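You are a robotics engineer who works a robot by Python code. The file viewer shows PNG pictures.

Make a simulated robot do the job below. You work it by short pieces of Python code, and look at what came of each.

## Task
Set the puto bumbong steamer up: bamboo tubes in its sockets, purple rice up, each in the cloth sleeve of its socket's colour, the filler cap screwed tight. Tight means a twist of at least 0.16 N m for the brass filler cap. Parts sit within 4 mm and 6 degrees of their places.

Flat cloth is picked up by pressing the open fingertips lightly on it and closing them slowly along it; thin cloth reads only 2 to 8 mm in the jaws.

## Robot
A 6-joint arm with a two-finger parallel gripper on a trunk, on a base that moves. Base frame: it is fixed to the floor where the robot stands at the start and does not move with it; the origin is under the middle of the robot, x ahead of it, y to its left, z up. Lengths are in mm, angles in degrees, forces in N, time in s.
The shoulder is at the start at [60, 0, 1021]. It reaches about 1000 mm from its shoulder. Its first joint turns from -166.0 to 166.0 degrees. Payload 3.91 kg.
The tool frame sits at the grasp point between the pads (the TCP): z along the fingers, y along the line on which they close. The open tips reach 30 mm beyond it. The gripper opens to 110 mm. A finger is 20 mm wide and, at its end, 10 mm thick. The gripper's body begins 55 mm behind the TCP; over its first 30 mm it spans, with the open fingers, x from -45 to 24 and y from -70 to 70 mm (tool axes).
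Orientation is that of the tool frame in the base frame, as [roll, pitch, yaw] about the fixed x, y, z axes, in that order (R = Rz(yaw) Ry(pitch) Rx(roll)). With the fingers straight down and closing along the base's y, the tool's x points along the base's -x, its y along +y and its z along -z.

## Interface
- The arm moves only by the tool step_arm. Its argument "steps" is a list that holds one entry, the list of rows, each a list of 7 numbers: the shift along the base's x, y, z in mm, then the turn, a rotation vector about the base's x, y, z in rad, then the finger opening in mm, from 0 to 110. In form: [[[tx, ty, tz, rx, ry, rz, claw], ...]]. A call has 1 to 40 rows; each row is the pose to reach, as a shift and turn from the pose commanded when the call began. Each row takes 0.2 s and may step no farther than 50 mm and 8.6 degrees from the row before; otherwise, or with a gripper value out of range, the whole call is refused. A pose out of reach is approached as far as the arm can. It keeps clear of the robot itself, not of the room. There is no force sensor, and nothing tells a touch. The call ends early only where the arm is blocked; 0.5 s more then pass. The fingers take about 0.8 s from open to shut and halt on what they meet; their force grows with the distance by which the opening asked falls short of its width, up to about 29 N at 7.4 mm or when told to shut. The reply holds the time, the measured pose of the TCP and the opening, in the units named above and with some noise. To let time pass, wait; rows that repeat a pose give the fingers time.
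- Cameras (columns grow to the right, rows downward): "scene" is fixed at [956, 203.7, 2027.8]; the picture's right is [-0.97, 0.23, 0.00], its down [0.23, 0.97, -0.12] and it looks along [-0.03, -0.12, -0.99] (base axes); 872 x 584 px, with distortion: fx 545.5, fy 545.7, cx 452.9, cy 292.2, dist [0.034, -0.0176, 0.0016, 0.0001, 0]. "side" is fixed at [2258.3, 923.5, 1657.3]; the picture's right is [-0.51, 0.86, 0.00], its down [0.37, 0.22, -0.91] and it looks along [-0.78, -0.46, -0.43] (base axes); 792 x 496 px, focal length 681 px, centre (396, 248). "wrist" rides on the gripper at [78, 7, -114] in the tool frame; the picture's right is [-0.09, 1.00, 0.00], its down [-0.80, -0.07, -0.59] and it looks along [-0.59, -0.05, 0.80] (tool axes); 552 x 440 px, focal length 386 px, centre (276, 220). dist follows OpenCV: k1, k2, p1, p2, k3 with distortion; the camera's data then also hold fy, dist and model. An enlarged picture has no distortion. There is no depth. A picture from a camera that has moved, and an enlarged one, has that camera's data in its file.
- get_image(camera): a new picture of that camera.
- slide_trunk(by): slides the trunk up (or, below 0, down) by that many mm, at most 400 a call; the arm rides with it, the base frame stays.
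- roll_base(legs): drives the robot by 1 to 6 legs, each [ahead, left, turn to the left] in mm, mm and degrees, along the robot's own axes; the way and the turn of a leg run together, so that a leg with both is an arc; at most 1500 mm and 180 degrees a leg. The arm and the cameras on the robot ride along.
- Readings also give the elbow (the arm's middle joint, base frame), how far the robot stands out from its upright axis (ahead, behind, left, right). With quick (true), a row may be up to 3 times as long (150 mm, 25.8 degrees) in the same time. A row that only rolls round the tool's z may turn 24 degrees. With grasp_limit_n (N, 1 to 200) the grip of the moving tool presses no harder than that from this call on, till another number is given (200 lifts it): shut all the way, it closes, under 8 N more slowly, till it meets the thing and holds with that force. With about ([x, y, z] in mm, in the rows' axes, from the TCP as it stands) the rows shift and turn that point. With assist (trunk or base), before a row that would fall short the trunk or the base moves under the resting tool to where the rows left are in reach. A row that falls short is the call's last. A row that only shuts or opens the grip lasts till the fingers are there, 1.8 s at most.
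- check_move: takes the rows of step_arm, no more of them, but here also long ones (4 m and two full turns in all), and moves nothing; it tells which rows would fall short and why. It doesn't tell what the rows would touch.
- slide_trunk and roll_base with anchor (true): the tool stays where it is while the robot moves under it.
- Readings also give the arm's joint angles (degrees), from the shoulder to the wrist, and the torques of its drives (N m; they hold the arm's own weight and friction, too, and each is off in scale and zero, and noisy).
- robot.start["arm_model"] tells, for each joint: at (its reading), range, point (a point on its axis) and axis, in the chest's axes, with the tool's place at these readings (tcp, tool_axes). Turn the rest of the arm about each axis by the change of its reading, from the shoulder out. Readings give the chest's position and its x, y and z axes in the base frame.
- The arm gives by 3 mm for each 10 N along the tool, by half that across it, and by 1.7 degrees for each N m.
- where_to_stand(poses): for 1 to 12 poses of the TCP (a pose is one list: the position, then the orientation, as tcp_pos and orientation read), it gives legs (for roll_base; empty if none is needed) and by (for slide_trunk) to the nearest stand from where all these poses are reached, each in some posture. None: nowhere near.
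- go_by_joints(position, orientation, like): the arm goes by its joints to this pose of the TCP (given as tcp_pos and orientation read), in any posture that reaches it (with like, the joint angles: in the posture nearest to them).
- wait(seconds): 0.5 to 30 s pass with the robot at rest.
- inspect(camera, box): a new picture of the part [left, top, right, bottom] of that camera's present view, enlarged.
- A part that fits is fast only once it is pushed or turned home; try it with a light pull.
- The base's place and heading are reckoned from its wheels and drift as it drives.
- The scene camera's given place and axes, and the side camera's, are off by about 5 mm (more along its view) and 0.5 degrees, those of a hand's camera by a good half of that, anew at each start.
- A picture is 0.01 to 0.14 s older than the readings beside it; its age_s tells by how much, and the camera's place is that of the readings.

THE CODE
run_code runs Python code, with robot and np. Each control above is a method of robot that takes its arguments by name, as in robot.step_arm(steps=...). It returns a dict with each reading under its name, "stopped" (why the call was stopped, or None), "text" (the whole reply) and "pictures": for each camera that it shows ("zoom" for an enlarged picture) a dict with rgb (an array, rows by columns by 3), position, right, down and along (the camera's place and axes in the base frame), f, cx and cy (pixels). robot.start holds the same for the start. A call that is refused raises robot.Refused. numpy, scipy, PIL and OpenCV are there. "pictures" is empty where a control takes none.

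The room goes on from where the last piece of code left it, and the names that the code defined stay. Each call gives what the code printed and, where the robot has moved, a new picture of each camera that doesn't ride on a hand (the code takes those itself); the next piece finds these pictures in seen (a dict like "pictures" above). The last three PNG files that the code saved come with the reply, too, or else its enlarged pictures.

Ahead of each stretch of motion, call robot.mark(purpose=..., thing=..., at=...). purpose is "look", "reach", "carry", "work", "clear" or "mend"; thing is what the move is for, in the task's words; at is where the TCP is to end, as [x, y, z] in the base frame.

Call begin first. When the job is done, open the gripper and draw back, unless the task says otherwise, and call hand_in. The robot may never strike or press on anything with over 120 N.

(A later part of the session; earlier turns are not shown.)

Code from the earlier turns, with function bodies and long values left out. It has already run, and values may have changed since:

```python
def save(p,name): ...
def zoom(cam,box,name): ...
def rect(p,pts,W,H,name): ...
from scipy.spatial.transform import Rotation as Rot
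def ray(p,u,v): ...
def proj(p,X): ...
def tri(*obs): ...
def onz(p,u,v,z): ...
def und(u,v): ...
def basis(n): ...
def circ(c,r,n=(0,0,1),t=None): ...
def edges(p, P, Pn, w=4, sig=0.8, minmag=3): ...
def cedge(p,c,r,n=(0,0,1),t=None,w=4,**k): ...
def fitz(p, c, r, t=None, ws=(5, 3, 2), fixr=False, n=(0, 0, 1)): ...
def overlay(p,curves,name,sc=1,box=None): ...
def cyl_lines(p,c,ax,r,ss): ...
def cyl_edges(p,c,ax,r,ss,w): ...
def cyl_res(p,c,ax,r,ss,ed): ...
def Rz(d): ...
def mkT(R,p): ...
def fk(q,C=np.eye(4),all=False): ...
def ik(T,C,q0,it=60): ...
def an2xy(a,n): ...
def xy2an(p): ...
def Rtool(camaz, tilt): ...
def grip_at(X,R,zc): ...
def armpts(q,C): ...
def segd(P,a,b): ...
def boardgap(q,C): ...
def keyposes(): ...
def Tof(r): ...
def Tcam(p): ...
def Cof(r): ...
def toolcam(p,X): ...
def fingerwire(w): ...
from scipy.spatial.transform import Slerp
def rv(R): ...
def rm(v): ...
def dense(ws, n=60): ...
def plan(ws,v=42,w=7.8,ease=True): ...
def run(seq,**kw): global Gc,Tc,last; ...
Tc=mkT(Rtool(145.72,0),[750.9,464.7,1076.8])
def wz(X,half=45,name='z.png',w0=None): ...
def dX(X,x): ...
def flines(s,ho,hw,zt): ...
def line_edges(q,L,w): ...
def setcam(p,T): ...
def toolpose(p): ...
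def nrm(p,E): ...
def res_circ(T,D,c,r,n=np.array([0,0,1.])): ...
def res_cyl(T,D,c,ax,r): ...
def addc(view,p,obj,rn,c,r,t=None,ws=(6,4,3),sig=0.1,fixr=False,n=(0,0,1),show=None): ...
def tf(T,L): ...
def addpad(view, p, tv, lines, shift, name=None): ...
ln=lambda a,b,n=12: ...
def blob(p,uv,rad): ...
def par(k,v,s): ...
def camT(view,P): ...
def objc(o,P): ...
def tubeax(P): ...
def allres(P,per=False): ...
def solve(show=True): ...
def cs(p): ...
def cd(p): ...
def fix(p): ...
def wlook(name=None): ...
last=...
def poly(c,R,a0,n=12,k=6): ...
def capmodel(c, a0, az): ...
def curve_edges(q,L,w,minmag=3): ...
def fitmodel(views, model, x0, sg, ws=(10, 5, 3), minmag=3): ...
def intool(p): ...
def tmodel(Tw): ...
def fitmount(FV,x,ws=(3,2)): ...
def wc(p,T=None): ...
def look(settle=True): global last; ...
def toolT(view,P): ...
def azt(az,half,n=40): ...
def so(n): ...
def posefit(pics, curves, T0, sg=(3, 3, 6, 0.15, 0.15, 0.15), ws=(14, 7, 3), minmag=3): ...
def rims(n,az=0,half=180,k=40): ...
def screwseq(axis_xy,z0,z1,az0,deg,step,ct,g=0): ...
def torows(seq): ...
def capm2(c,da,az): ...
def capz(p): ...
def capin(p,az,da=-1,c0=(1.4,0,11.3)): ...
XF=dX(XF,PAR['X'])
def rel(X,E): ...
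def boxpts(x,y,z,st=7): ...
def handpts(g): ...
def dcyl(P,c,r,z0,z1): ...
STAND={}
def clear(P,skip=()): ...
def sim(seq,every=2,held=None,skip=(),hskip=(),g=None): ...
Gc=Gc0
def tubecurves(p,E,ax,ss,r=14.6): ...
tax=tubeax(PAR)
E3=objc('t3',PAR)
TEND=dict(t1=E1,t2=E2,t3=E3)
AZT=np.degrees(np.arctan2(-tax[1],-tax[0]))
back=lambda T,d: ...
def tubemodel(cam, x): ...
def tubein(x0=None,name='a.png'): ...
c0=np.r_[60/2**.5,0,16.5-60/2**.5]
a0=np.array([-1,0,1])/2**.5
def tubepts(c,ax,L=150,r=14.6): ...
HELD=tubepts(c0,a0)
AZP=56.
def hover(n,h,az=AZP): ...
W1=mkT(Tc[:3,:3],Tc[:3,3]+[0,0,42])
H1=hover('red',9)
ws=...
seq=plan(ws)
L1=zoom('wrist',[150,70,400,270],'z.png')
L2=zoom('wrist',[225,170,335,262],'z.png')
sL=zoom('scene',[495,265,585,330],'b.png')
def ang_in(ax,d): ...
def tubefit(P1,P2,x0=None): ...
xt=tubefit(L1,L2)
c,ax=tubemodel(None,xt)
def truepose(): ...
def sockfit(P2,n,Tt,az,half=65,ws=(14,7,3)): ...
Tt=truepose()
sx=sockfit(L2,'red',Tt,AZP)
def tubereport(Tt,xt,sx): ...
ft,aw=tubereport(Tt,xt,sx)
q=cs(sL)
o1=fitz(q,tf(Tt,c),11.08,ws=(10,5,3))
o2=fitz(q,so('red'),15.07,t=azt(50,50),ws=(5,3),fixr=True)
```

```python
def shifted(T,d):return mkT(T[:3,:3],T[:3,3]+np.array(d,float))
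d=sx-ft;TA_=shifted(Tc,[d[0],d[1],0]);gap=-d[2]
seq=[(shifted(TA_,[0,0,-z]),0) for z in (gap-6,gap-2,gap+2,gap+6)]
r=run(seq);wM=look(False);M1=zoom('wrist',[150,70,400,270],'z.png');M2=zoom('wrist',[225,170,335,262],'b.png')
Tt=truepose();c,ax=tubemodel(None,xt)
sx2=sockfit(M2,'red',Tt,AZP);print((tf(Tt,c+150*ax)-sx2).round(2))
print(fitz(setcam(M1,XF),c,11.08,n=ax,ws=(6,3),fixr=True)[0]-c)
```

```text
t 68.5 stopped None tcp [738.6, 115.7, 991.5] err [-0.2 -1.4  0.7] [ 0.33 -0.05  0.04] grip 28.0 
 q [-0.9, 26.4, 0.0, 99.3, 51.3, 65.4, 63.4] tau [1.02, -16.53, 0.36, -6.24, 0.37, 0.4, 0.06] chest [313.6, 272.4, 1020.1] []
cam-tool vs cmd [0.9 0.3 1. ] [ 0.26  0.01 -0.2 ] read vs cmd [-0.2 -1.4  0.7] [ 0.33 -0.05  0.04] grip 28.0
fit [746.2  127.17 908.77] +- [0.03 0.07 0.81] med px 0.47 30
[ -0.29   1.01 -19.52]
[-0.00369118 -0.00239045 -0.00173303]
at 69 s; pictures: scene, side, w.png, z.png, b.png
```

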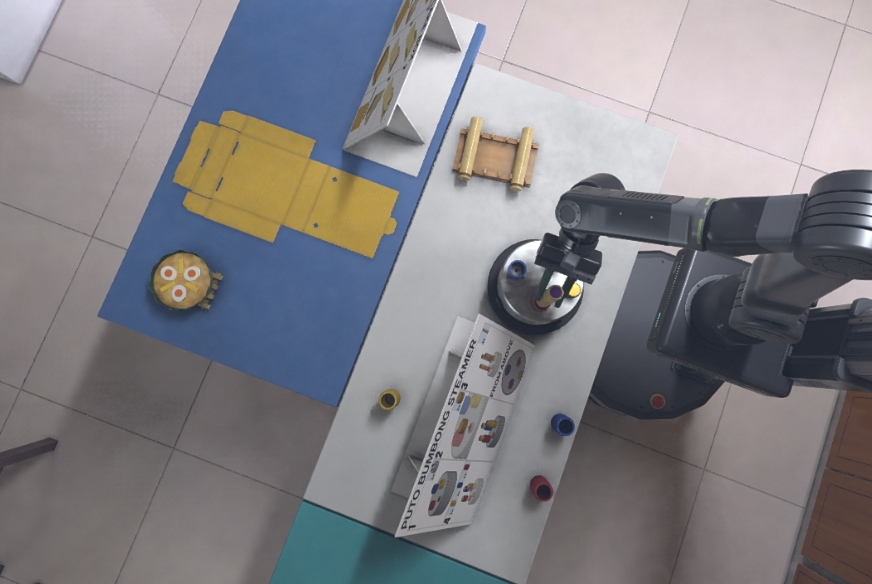

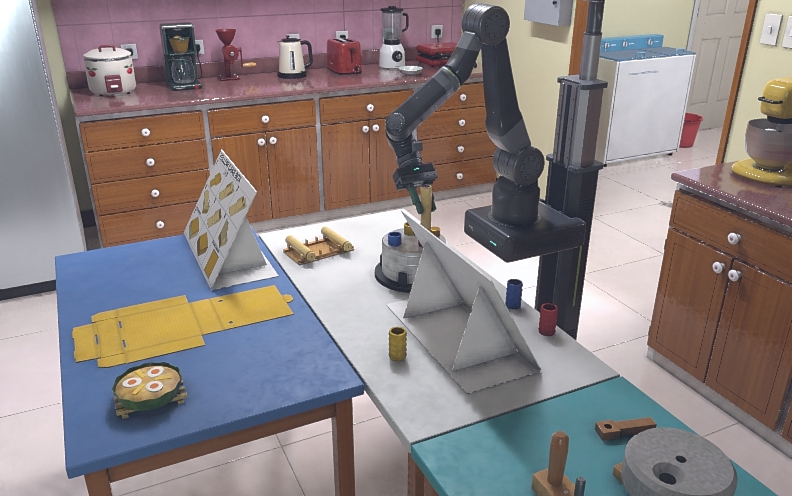

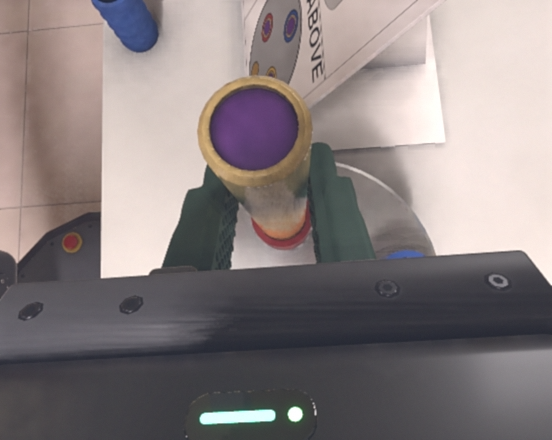

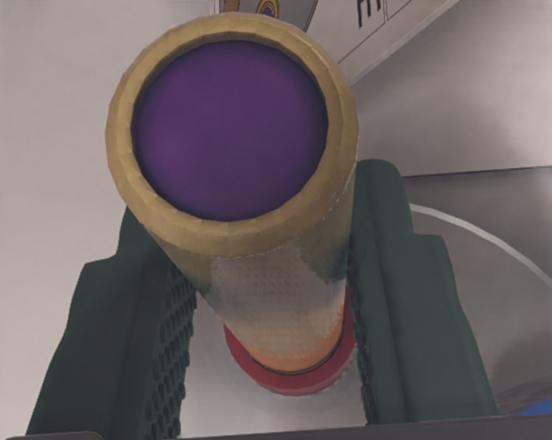

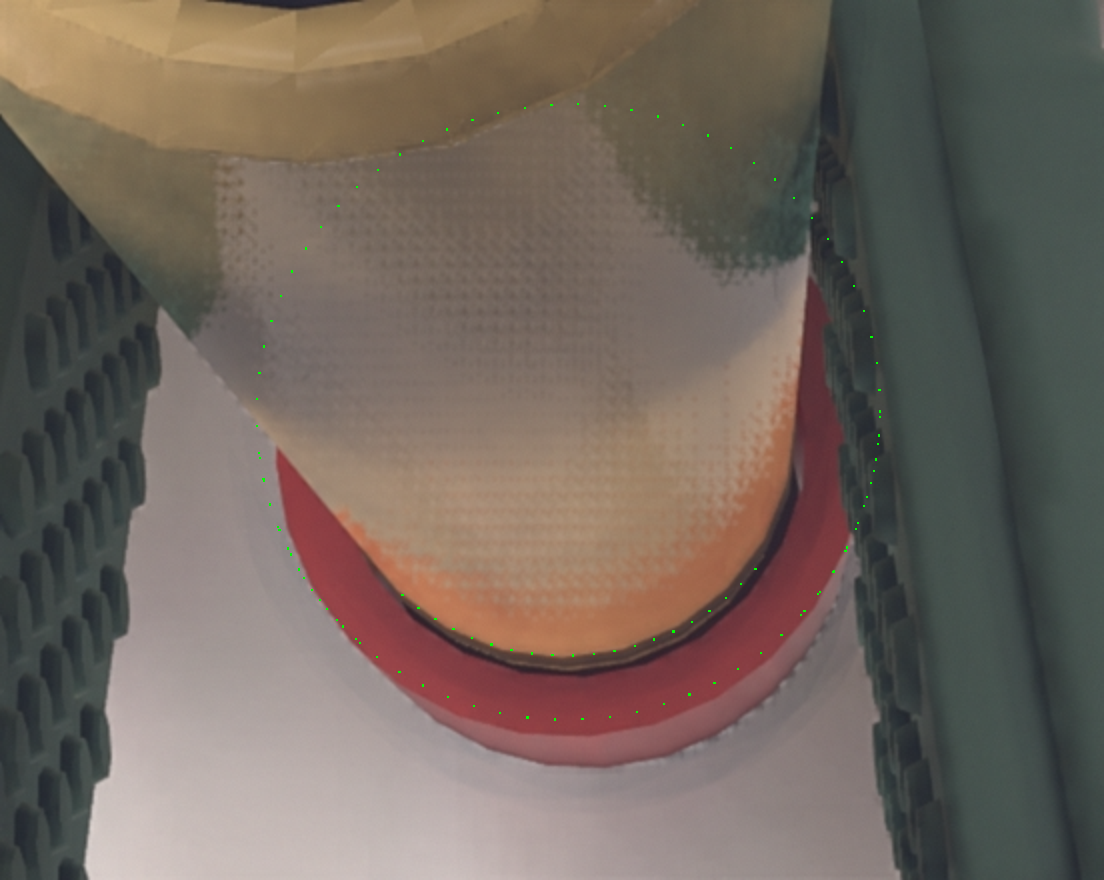

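```python
T6=Tc.copy()
seq=[(shifted(T6,[0,0,-z]),0) for z in (8,15,20,23)]
r=run(seq);wM=look(False);M1=zoom('wrist',[150,70,400,270],'z.png');M2=zoom('wrist',[225,170,335,262],'b.png')
print(fitz(setcam(M1,XF),c,11.08,n=ax,ws=(6,3),fixr=True)[0]-c)
sM=zoom('scene',[495,265,585,330],'c.png');dM=zoom('side',[385,160,470,245],'a.png')
def tubetop(n,ps,pd,z0=1020):
    V=[cs(ps),cd(pd)];x=fitmodel(V,lambda x,i:[circ(x,11.08)],np.r_[so(n)[:2],z0],[5,5,8],ws=(8,4,2.5));print(n,'top',x.round(2),'vs socket',(x-so(n)).round(2));return x
x=tubetop('red',sM,dM)
```

```text
t 69.5 stopped None tcp [737.9, 115.5, 970.2] err [-0.9 -1.6  2.4] [ 0.33 -0.22 -0.  ] grip 28.0 
 q [-0.5, 29.0, 0.0, 100.2, 52.7, 63.4, 60.0] tau [1.16, -13.48, 0.25, -3.81, -0.48, -0.12, 0.06] chest [313.4, 272.6, 1020.3] []
cam-tool vs cmd [-0.7  0.1  3.5] [ 0.36 -0.18 -0.09] read vs cmd [-0.9 -1.6  2.4] [ 0.33 -0.22 -0.  ] grip 28.0
[0.01630882 0.00760955 0.00826697]
fit [ 744.72  125.51 1019.06] +- [0.02 0.02 0.05] med px 0.21 146
red top [ 744.72  125.51 1019.06] vs socket [ -2.02  -1.02 122.14]
at 70 s; pictures: scene, side, b.png, c.png, a.png
```

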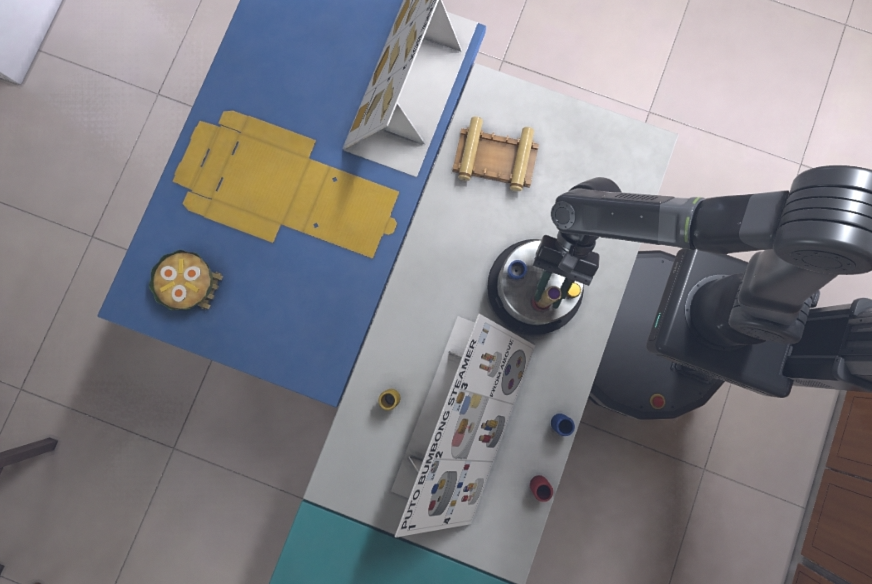

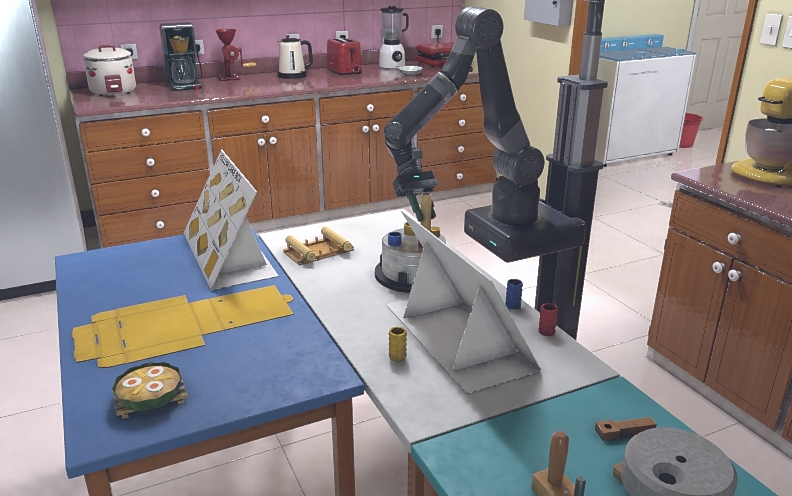

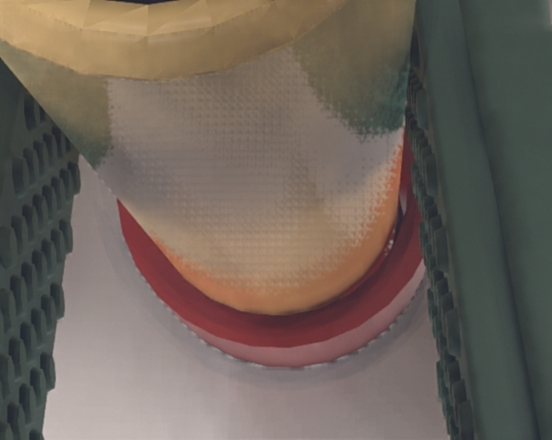

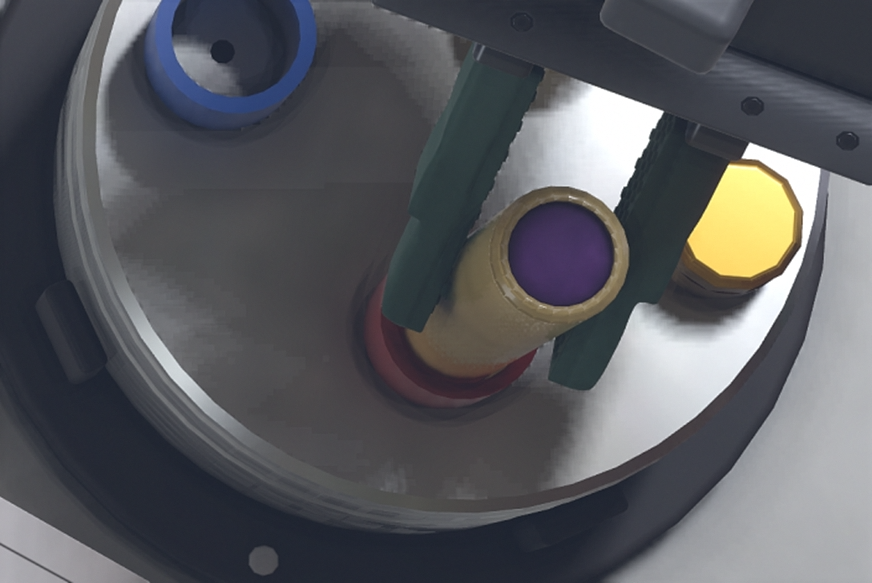

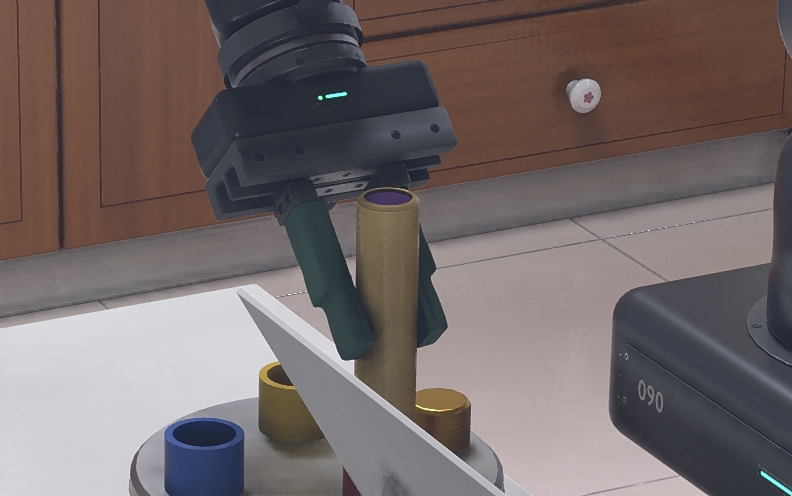

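```python
STAND['red']=1
def plan(ws,v=42,w=7.8,wr=15,ease=True):
    P,R,G=dense([(Tc,Gc)]+ws)
    rel_=Rot.from_matrix(R[:-1].transpose(0,2,1)@R[1:]).as_rotvec();mag=np.linalg.norm(rel_,axis=1);pure=np.linalg.norm(rel_[:,:2],axis=1)<1e-4*mag+1e-9
    ds=np.maximum(np.linalg.norm(np.diff(P,axis=0),axis=1)/v,np.degrees(mag)/np.where(pure,wr,w))
    s=np.r_[0,np.cumsum(ds+1e-9)];L=s[-1]
    if ease and L>2.5:
        n=int(np.ceil(L+1));st=np.ones(n);st[0]=st[-1]=0.5;u=np.cumsum(st)/st.sum()*L
    else:
        n=max(1,int(np.ceil(L-1e-3)));u=np.arange(1,n+1)/n*L
    u=np.clip(u,0,L);RS=Slerp(s,Rot.from_matrix(R))(u).as_matrix()
    return [(mkT(RS[i],[np.interp(x,s,P[:,k]) for k in range(3)]),float(np.interp(x,s,G))) for i,x in enumerate(u)]
def planfrom(T,g,ws,**k):
    global Tc,Gc
    a,b=Tc,Gc;Tc,Gc=T,g
    try:return plan(ws,**k)
    finally:Tc,Gc=a,b
Rroll=lambda ph:Rtool(AZT,45)@Rz(ph)
G3=grip_at(E3+90*tax,Rroll(-180),16.5);PRE3=back(G3,55)
Tb=mkT(Rtool(AZT,45),back(Tc,62)[:3,3])
seqA=[(Tc.copy(),48),(back(Tc,12),48),(mkT(Rtool(59,45),back(Tc,36)[:3,3]),48),(Tb,48)]
seqB=planfrom(Tb,48,[(mkT(Rroll(-45),[690,-40,1015]),46),(mkT(Rroll(-125),[662,-215,930]),46),(PRE3,46)])
sim(seqA+seqB+[(G3,44)],1)
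```

```text
0 [739. 117. 968.] 48 [ -1.  29. 100.  53.  63.  60.] dq 1 e 0.0 arm-board [252, 252] body ('tube_red', 20) fing ('tube_red', 8) held 
1 [734. 110. 976.] 48 [  0.  28. 100.  52.  64.  61.] dq 2 e 0.0 arm-board [264, 264] body ('tube_red', 30) fing ('tube_red', 8) held 
2 [725.  96. 993.] 48 [ 2. 27. 98. 49. 69. 61.] dq 5 e 0.0 arm-board [283, 283] body ('tube_red', 53) fing ('tube_red', 8) held 
3 [ 714.   81. 1012.] 48 [ 4. 27. 95. 45. 76. 59.] dq 7 e 0.0 arm-board [302, 302] body ('tube_red', 78) fing ('tube_red', 16) held 
4 [ 710.   62. 1013.] 48 [ 6. 28. 93. 44. 78. 51.] dq 8 e 0.0 arm-board [315, 315] body ('tube_red', 94) fing ('tube_red', 33) held 
5 [ 702.   24. 1014.] 47 [11. 30. 89. 42. 82. 36.] dq 15 e 0.0 arm-board [344, 344] body ('tube_red', 128) fing ('tube_red', 67) held 
6 [ 695.  -13. 1015.] 46 [14. 33. 85. 41. 85. 21.] dq 15 e 0.0 arm-board [373, 373] body ('tube_red', 159) fing ('so_yellow', 86) held 
7 [ 689.  -48. 1015.] 46 [17. 35. 81. 39. 88.  6.] dq 15 e 0.0 arm-board [400, 401] body ('tube_red', 185) fing ('so_yellow', 106) held 
8 [ 682.  -82. 1009.] 46 [ 20.  38.  77.  38.  91. -10.] dq 15 e 0.0 arm-board [423, 428] body ('tube_red', 210) fing ('steamer', 127) held 
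9 [ 676. -116.  996.] 46 [ 23.  42.  72.  37.  92. -25.] dq 15 e 0.0 arm-board [441, 453] body ('t3', 192) fing ('steamer', 143) held 
10 [ 670. -148.  979.] 46 [ 25.  46.  68.  36.  94. -40.] dq 15 e 0.0 arm-board [453, 478] body ('t3', 173) fing ('t3', 137) held 
11 [ 665. -178.  960.] 46 [ 27.  51.  63.  35.  95. -55.] dq 15 e 0.0 arm-board [461, 501] body ('t3', 155) fing ('t3', 117) held 
12 [ 662. -203.  940.] 46 [ 28.  55.  59.  35.  96. -70.] dq 15 e 0.0 arm-board [465, 520] body ('t3', 133) fing ('t3', 95) held 
13 [ 662. -224.  921.] 46 [ 29.  58.  55.  34.  97. -84.] dq 14 e 0.0 arm-board [466, 536] body ('t3', 118) fing ('t3', 75) held 
14 [ 662. -242.  900.] 46 [ 30.  62.  51.  34.  97. -99.] dq 14 e 0.0 arm-board [465, 550] body ('t3', 109) fing ('t3', 58) held 
15 [ 662. -257.  877.] 46 [  30.   66.   48.   34.   97. -113.] dq 14 e 0.0 arm-board [463, 562] body ('t3', 99) fing ('t3', 41) held 
16 [ 662. -270.  852.] 46 [  31.   69.   45.   33.   97. -128.] dq 14 e 0.0 arm-board [460, 573] body ('table', 82) fing ('t3', 24) held 
17 [ 662. -275.  839.] 46 [  31.   71.   43.   33.   97. -135.] dq 7 e 0.0 arm-board [458, 578] body ('table', 69) fing ('t3', 17) held 
18 [ 679. -240.  800.] 44 [  28.   72.   49.   34.   90. -137.] dq 7 e 0.0 arm-board [440, 542] body ('t3', 22) fing ('t3', 7) held
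at 70 s; pictures: none, as the robot has not moved
```

```python
robot.mark(purpose='clear',thing='bamboo tube',at=Tb[:3,3].round().tolist())
r=run(seqA)
robot.mark(purpose='reach',thing='bamboo tube',at=G3[:3,3].round().tolist())
try:r=run(seqB)
except robot.Refused as e:
    print('refused',e);seqB=plan([(mkT(Rroll(-45),[690,-40,1015]),46),(mkT(Rroll(-125),[662,-215,930]),46),(PRE3,46)],w=8.4,wr=8.4);r=run(seqB)
wN=look()
def rackfit(n,Tt,top_far=True):
    E=TEND[n]+150*tax;P1=zoom('wrist',[160,15,380,200],'z.png');q=wc(P1,Tt)
    def m(x,i):
        a=rm([0,0,np.radians(x[3])])@-tax;c=x[:3];t0=ang_in(a,[0,0,1.])
        return [circ(c,11.08,a)]+cyl_lines(q,c,a,14.6,np.linspace(6,140,40))+[circ(c+148*a,14.55,a,t0+np.radians(np.linspace(-50,50,16)))]
    x=fitmodel([q],lambda x,i:m(x,i)[:1],np.r_[E,0],[3,3,3,.01],ws=(12,6))
    x=fitmodel([q],m,x,[3,3,3,1],ws=(6,3));overlay(q,m(x,0),'a.png',2);print(n,'top',x.round(2),'vs expected',(x[:3]-E).round(2));return x
Tt=truepose();x3=rackfit('t3',Tt)
sM=zoom('scene',[495,255,585,320],'c.png');dM=zoom('side',[385,160,470,245],'b.png');x=tubetop('red',sM,dM)
```

```text
t 71.8 stopped None tcp [713.5, 80.0, 1011.3] err [-0.8 -0.7 -0.3] [-0.24 -0.04 -0.07] grip 47.8 
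 q [4.3, 26.6, 0.0, 94.8, 45.1, 76.3, 58.6] tau [0.4, -16.58, 0.58, -6.65, 0.26, 0.43, 0.11] chest [313.5, 272.4, 1020.1] []
refused row 2 steps farther than a row can; nothing moved
t 77.5 stopped None tcp [660.6, -275.5, 841.9] err [-1.3 -0.6  3.2] [ 0.24 -0.19 -0.1 ] grip 46.1 
 q [31.1, 70.6, 0.0, 43.4, 33.4, 97.3, -135.0] tau [0.66, -31.78, 0.4, -6.83, -0.06, 0.56, 0.08] chest [313.9, 269.8, 1020.2] []
cam-tool vs cmd [-1.5  1.4  1.9] [ 0.28 -0.01 -0.07] read vs cmd [-1.2 -0.6  3.1] [ 0.24 -0.19 -0.2 ] grip 46.1
fit [ 657.49 -283.47  786.41   -0.  ] +- [0.06 0.11 0.07 0.01] med px 0.16 76
fit [ 657.55 -283.33  786.31   -0.23] +- [0.04 0.07 0.04 0.02] med px 0.15 167
t3 top [ 657.55 -283.33  786.31   -0.23] vs expected [-0.32  0.11 -1.82]
fit [ 745.53  126.48 1018.82] +- [0.02 0.02 0.05] med px 0.26 146
red top [ 745.53  126.48 1018.82] vs socket [ -1.21  -0.04 121.9 ]
at 78 s; pictures: scene, side, a.png, c.png, b.png
```

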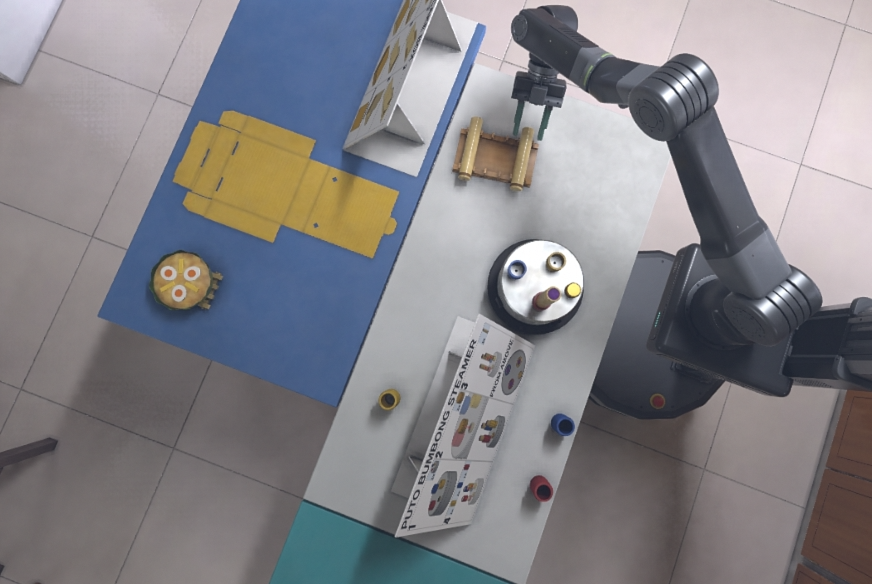

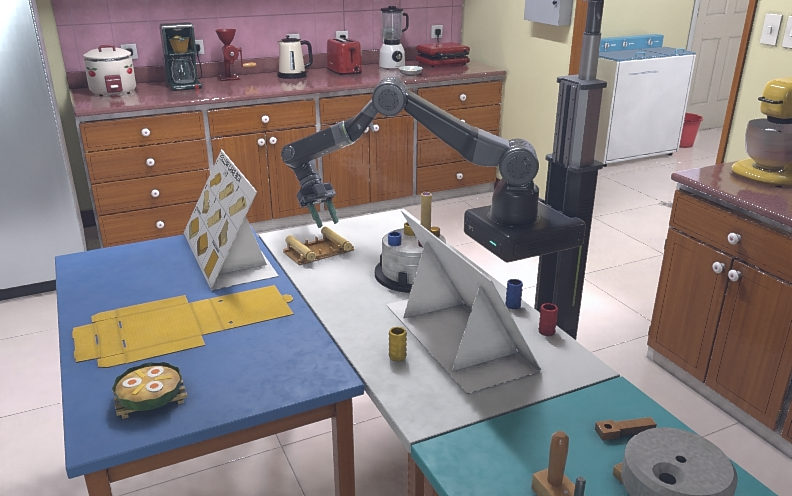

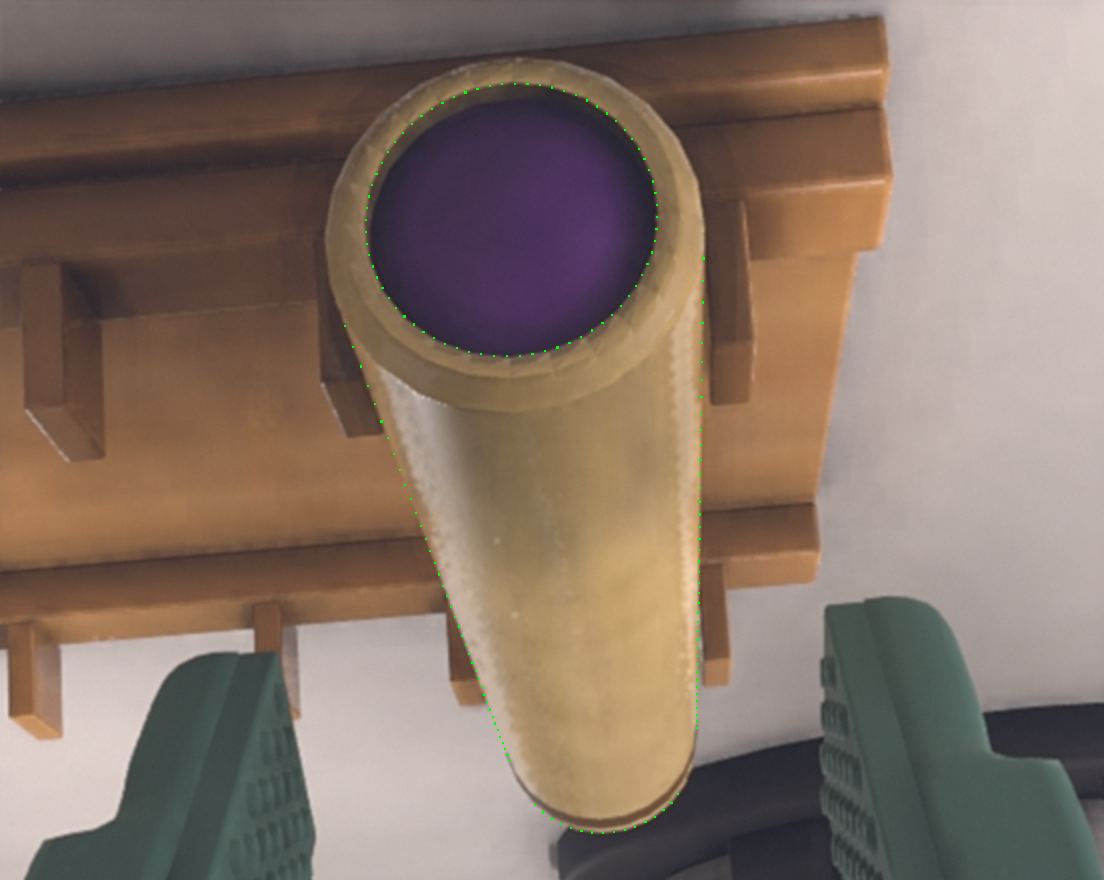

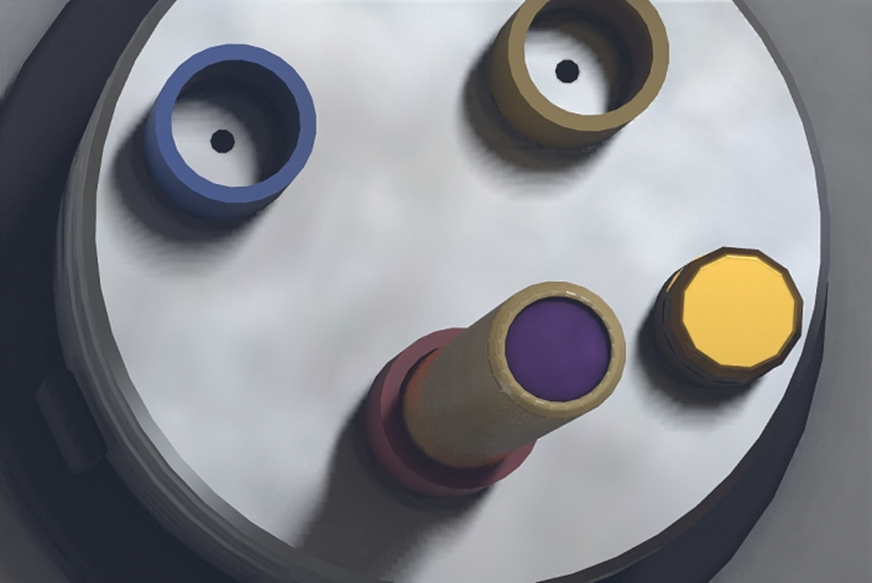

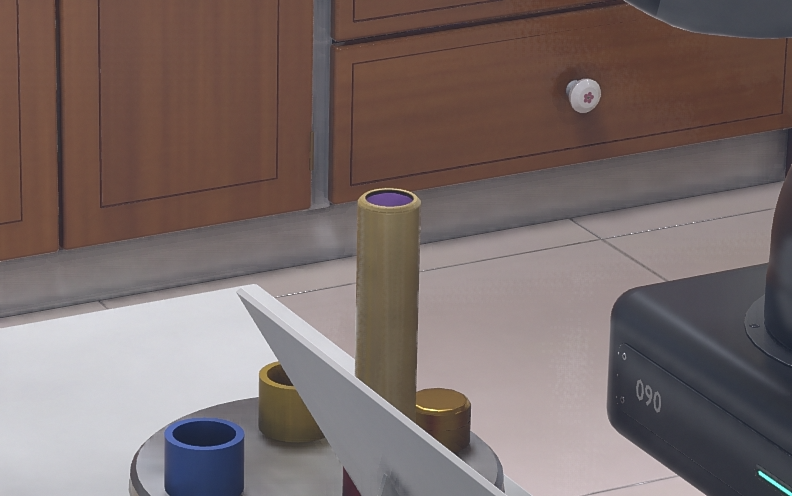

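```python
def grab(x,Tt):
    a=rm([0,0,np.radians(x[3])])@-tax;azc=np.degrees(np.arctan2(-a[1],-a[0]))
    Gt=grip_at(x[:3]+60*a,Rtool(azc,-45),16.5);G=mkT(Tc[:3,:3]@Tt[:3,:3].T@Gt[:3,:3],Gt[:3,3])
    robot.mark(purpose='reach',thing='bamboo tube',at=G[:3,3].round().tolist())
    run([(back(G,35),45),(back(G,14),44),(back(G,3),44),(G,44),(G,0)]);look(False)
    K1=setcam(zoom('wrist',[150,70,400,270],'z.png'),XF)
    overlay(K1,[circ(c0,11.08,a0),circ(c0+148*a0,14.5,a0)]+cyl_lines(K1,c0,a0,14.6,np.linspace(6,146,40)),'a.png',1)
grab(x3,Tt);RACK=['t1']
AZP=AZT
def carry(n):
    Rg=Tc[:3,:3];X0=tf(Tc,[0,0,16.5]);s=so(n)
    W=[(shifted(Tc,[0,0,40]),0),(grip_at(X0+(s-X0)*[.15,.15,0]+[0,0,135],Rroll(-135),16.5),0),(grip_at(np.r_[(X0+(s-X0)*.55)[:2],1000],Rroll(-60),16.5),0),
       (grip_at(s+[-6,-22,112],Rroll(-8),16.5),0),(grip_at(s+[0,0,98],Rroll(0),16.5),0)]
    return plan(W,w=8.3,wr=8.3)
seq=carry('blue');sim(seq,2,HELD,g=29)
```

```text
t 80.0 stopped None tcp [677.9, -240.2, 799.8] err [-0.7 -0.4  1.8] [0.02 0.09 0.24] grip 28.0 
 q [28.5, 71.4, 0.0, 49.3, 34.0, 90.0, -136.9] tau [0.35, -31.62, 0.43, -6.27, 0.0, 0.59, 0.13] chest [314.1, 269.8, 1020.2] []
cam-tool vs cmd [-0.9 -0.6  2.1] [0.09 0.25 0.09] read vs cmd [-0.7 -0.4  1.8] [0.02 0.09 0.24] grip 28.0
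0 [ 679. -240.  819.] 0 [  28.   69.   51.   34.   91. -136.] dq 2 e 0.0 arm-board [443, 540] body ('table', 50) fing ('table', 29) held ('table', 31)
2 [ 680. -235.  875.] 0 [  28.   64.   52.   34.   94. -121.] dq 9 e 0.0 arm-board [450, 533] body ('table', 106) fing ('table', 82) held ('table', 86)
4 [ 686. -218.  908.] 0 [  27.   59.   55.   35.   95. -103.] dq 9 e 0.0 arm-board [450, 517] body ('t1', 135) fing ('table', 112) held ('t1', 114)
6 [ 693. -198.  933.] 0 [ 25.  56.  58.  36.  95. -85.] dq 9 e 0.0 arm-board [447, 500] body ('t1', 160) fing ('table', 134) held ('t1', 122)
8 [ 700. -178.  956.] 0 [ 24.  52.  61.  37.  94. -67.] dq 9 e 0.0 arm-board [443, 483] body ('t1', 180) fing ('table', 156) held ('steamer', 129)
10 [ 708. -155.  978.] 0 [ 22.  49.  63.  37.  94. -49.] dq 9 e 0.0 arm-board [436, 465] body ('t1', 198) fing ('steamer', 152) held ('steamer', 127)
12 [ 717. -130.  995.] 0 [ 20.  45.  66.  38.  93. -31.] dq 9 e 0.0 arm-board [426, 445] body ('t1', 218) fing ('steamer', 146) held ('steamer', 119)
14 [ 727. -103. 1008.] 0 [ 18.  42.  69.  39.  92. -13.] dq 9 e 0.0 arm-board [412, 423] body ('steamer', 212) fing ('steamer', 133) held ('steamer', 105)
16 [ 737.  -75. 1014.] 0 [15. 40. 72. 40. 90.  5.] dq 9 e 0.0 arm-board [394, 398] body ('so_yellow', 195) fing ('steamer', 123) held ('steamer', 85)
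18 [ 748.  -45. 1017.] 0 [12. 38. 75. 41. 87. 23.] dq 9 e 0.0 arm-board [370, 371] body ('so_yellow', 177) fing ('so_blue', 112) held ('steamer', 63)
20 [ 761.  -12. 1020.] 0 [ 9. 36. 78. 43. 84. 41.] dq 9 e 0.0 arm-board [342, 342] body ('tube_red', 146) fing ('tube_red', 93) held ('so_blue', 33)
22 [ 773.   27. 1016.] 0 [ 4. 34. 82. 44. 81. 59.] dq 9 e 0.0 arm-board [306, 306] body ('tube_red', 101) fing ('tube_red', 52) held ('so_blue', 16)
23 [ 776.   38. 1007.] 0 [ 3. 34. 83. 45. 79. 62.] dq 4 e 0.0 arm-board [292, 292] body ('tube_red', 85) fing ('tube_red', 41) held ('so_blue', 8)
at 80 s; pictures: scene, side, w.png, z.png, a.png
```

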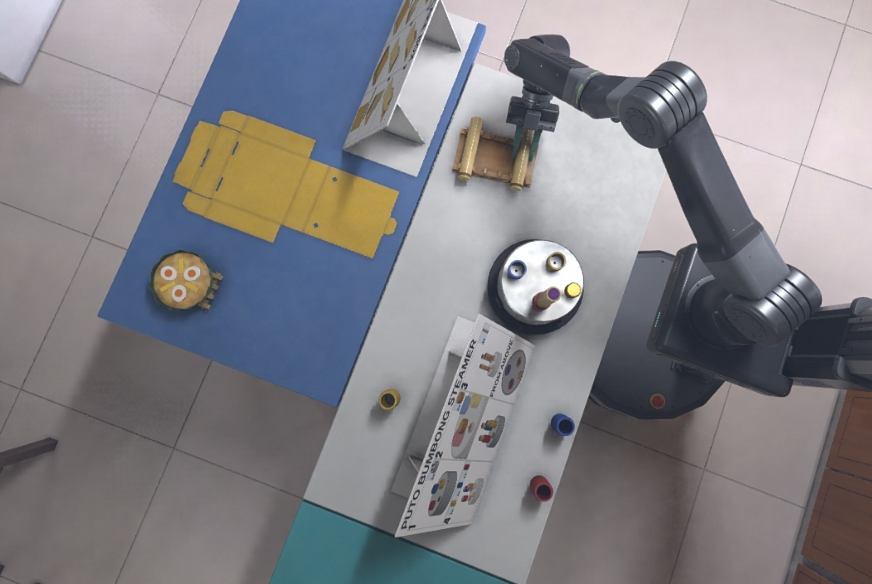

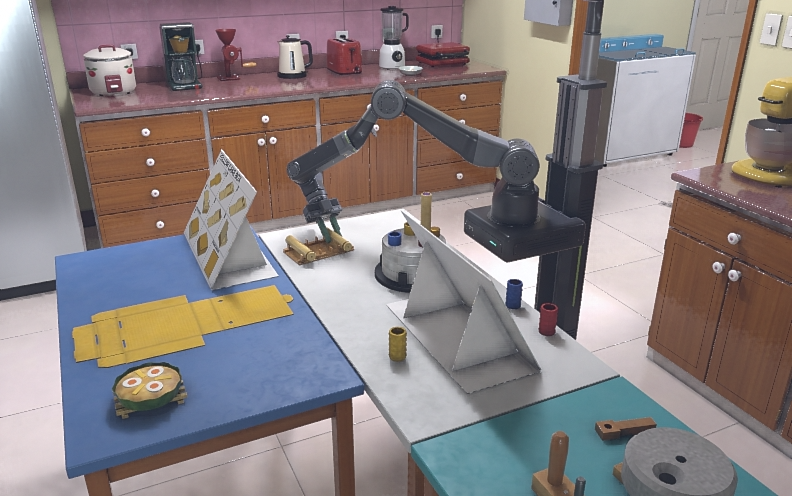

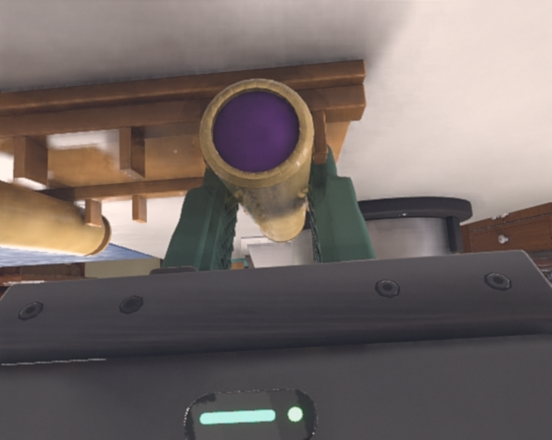

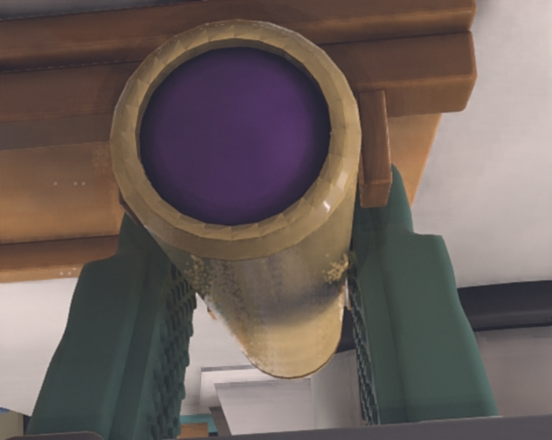

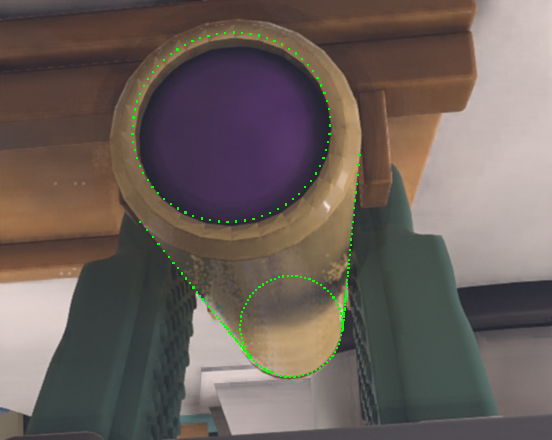

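```python
robot.mark(purpose='carry',thing='bamboo tube',at=hover('blue',-28,AZP)[:3,3].round().tolist())
r=run(seq);wL=look()
L1=zoom('wrist',[150,70,400,270],'z.png');L2=zoom('wrist',[225,170,335,262],'z.png')
xt=tubefit(L1,L2,np.r_[c0+[-.3,0.1,-.3],0,0]);Tt=truepose();sx=sockfit(L2,'blue',Tt,AZP);ft,aw=tubereport(Tt,xt,sx)
c,ax=tubemodel(None,xt)
overlay(setcam(L1,XF),[circ(c,11.08,ax)],'c.png',1)
```

```text
t 85.9 stopped None tcp [774.6, 37.2, 1007.9] err [-1.5 -1.2  1.3] [0.12 0.02 0.14] grip 28.0 
 q [3.7, 34.7, 0.0, 82.3, 44.8, 79.5, 62.2] tau [1.15, -21.28, 0.48, -7.67, 0.23, 0.61, 0.04] chest [314.9, 272.7, 1019.5] []
cam-tool vs cmd [ 0.7 -1.   2.3] [ 0.15 -0.02  0.03] read vs cmd [-1.6 -1.2  1.5] [ 0.09 -0.04  0.07] grip 28.0
fit [ 41.45   0.04 -25.2    0.     0.  ] +- [0.03 0.01 0.07 0.01 0.01] med px 0.21 77
fit [ 41.43   0.04 -25.1   -0.16   0.22] +- [0.03 0.01 0.06 0.02 0.01] med px 0.2 133
fit [780.32  50.29 895.5 ] +- [0.03 0.04 0.47] med px 0.43 39
foot [780.47  48.88 903.66] socket [780.32  50.29 895.5 ] foot-socket [ 0.15 -1.41  8.16] axis [-0.0041  0.0012 -1.    ] tilt 0.24
at 86 s; pictures: scene, side, a.png, b.png, c.png
```

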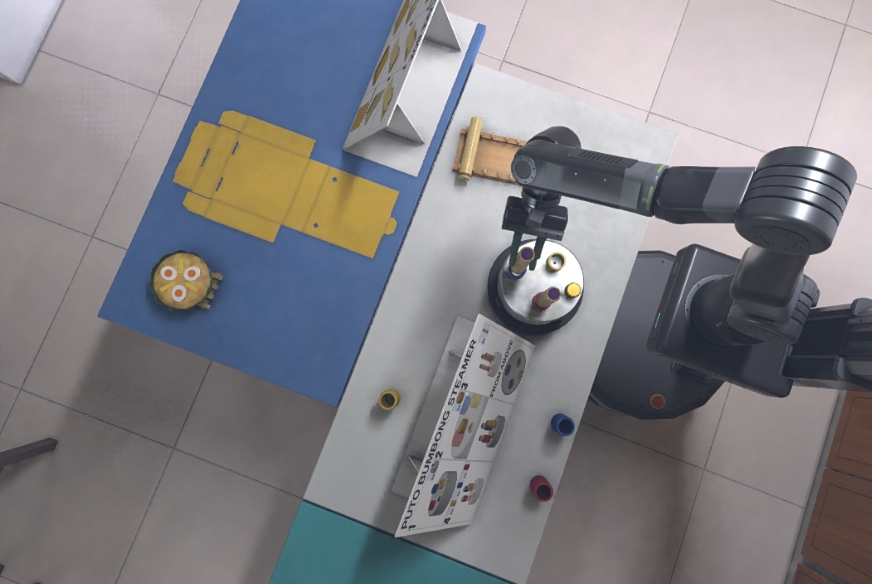

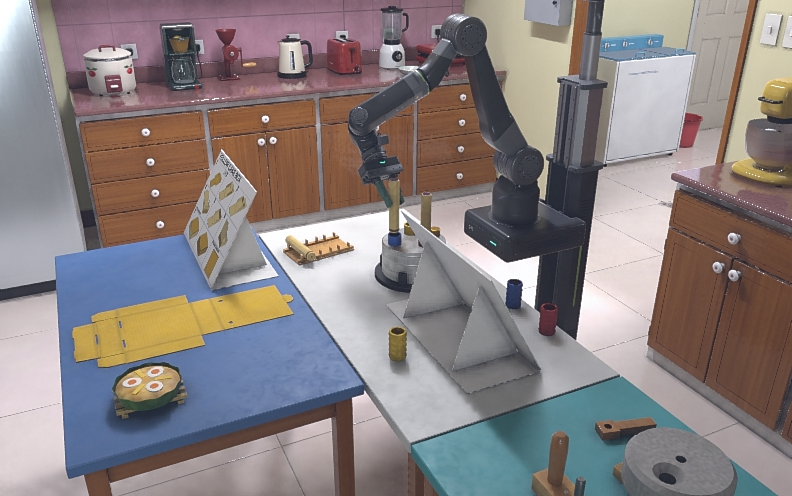

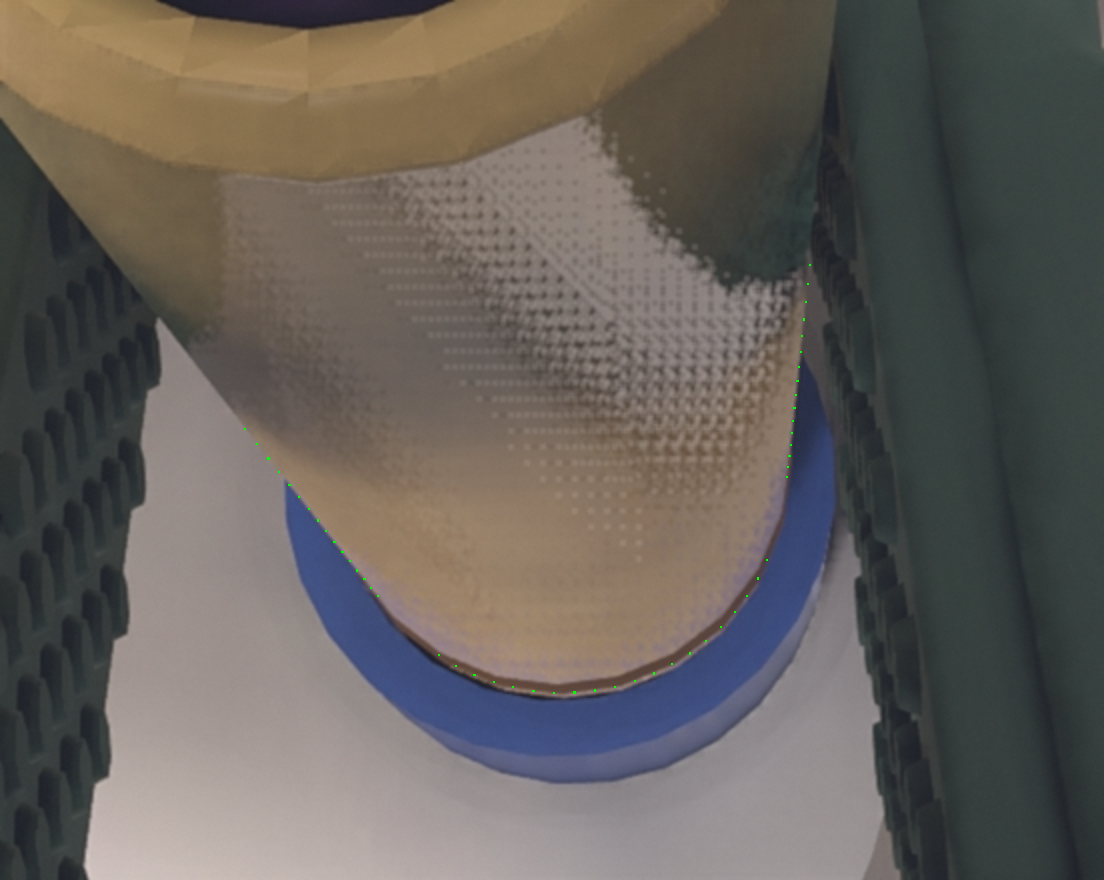

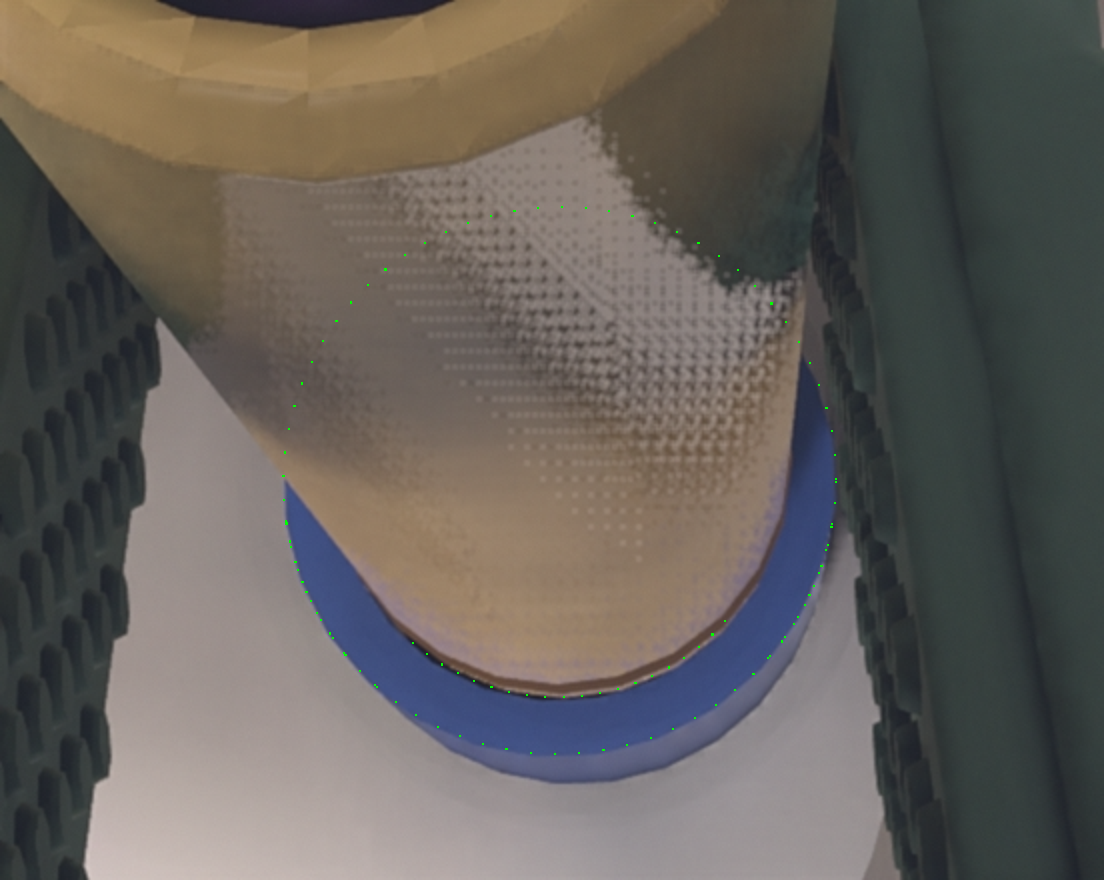

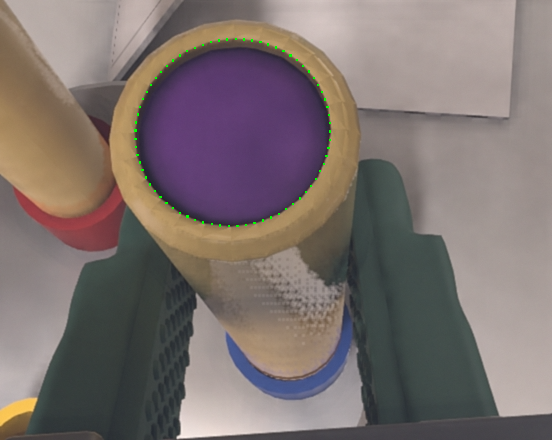

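```python
def insert(n,ft,sx,xt):
    d=sx-ft;TA_=shifted(Tc,[d[0],d[1],0]);gap=-d[2];z0=last['tcp_pos'][2]-Tc[2,3];tau0=np.array(last['joint torques'])
    r=run([(shifted(TA_,[0,0,-z]),0) for z in (gap-5,gap-2,gap+2,gap+6)])
    c,ax=tubemodel(None,xt);M1=zoom('wrist',[150,70,400,270],'z.png');slip=fitz(setcam(M1,XF),c,11.08,n=ax,ws=(6,3),fixr=True)[0]-c
    dz=r['tcp_pos'][2]-Tc[2,3]-z0;dt=np.array(r['joint torques'])-tau0;print('slip',slip.round(2),'dz',round(dz,1),'dtau',dt.round(1))
    if dz>2.6 or np.linalg.norm(slip)>0.5 or dt[1]>3:print('not free');return False
    T6=Tc.copy();r=run([(shifted(T6,[0,0,-z]),0) for z in (8,15,20,23)])
    ps=zoom('scene',[490,235,590,315],'c.png');pd=zoom('side',[365,160,460,255],'a.png');x=tubetop(n,ps,pd,1019);return True
insert('blue',ft,sx,xt)
```

```text
t 87.5 stopped None tcp [774.7, 39.0, 992.9] err [-1.2 -0.8  0.5] [ 0.12 -0.45  0.02] grip 28.0 
 q [3.8, 35.9, 0.0, 83.6, 45.4, 77.6, 60.0] tau [1.11, -21.28, 0.49, -5.61, -0.13, 0.89, 0.22] chest [315.1, 272.6, 1019.5] []
slip [-0.01  0.   -0.01] dz -1.0 dtau [ 0.4 -0.7  0.1  1.6 -0.4  0.4  0.1]
t 88.8 stopped None tcp [776.0, 39.2, 970.6] err [ 0.1 -0.6  1.2] [ 0.27 -0.36 -0.04] grip 28.0 
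 q [3.8, 38.1, 0.0, 84.1, 45.8, 75.7, 58.3] tau [1.31, -17.02, 0.5, -4.48, -1.11, -0.12, 0.2] chest [314.6, 273.0, 1019.7] []
fit [ 779.67   48.87 1018.95] +- [0.03 0.03 0.06] med px 0.28 145
blue top [ 779.67   48.87 1018.95] vs socket [ -1.47  -0.07 122.03]
at 89 s; pictures: scene, side, z.png, c.png, a.png
```

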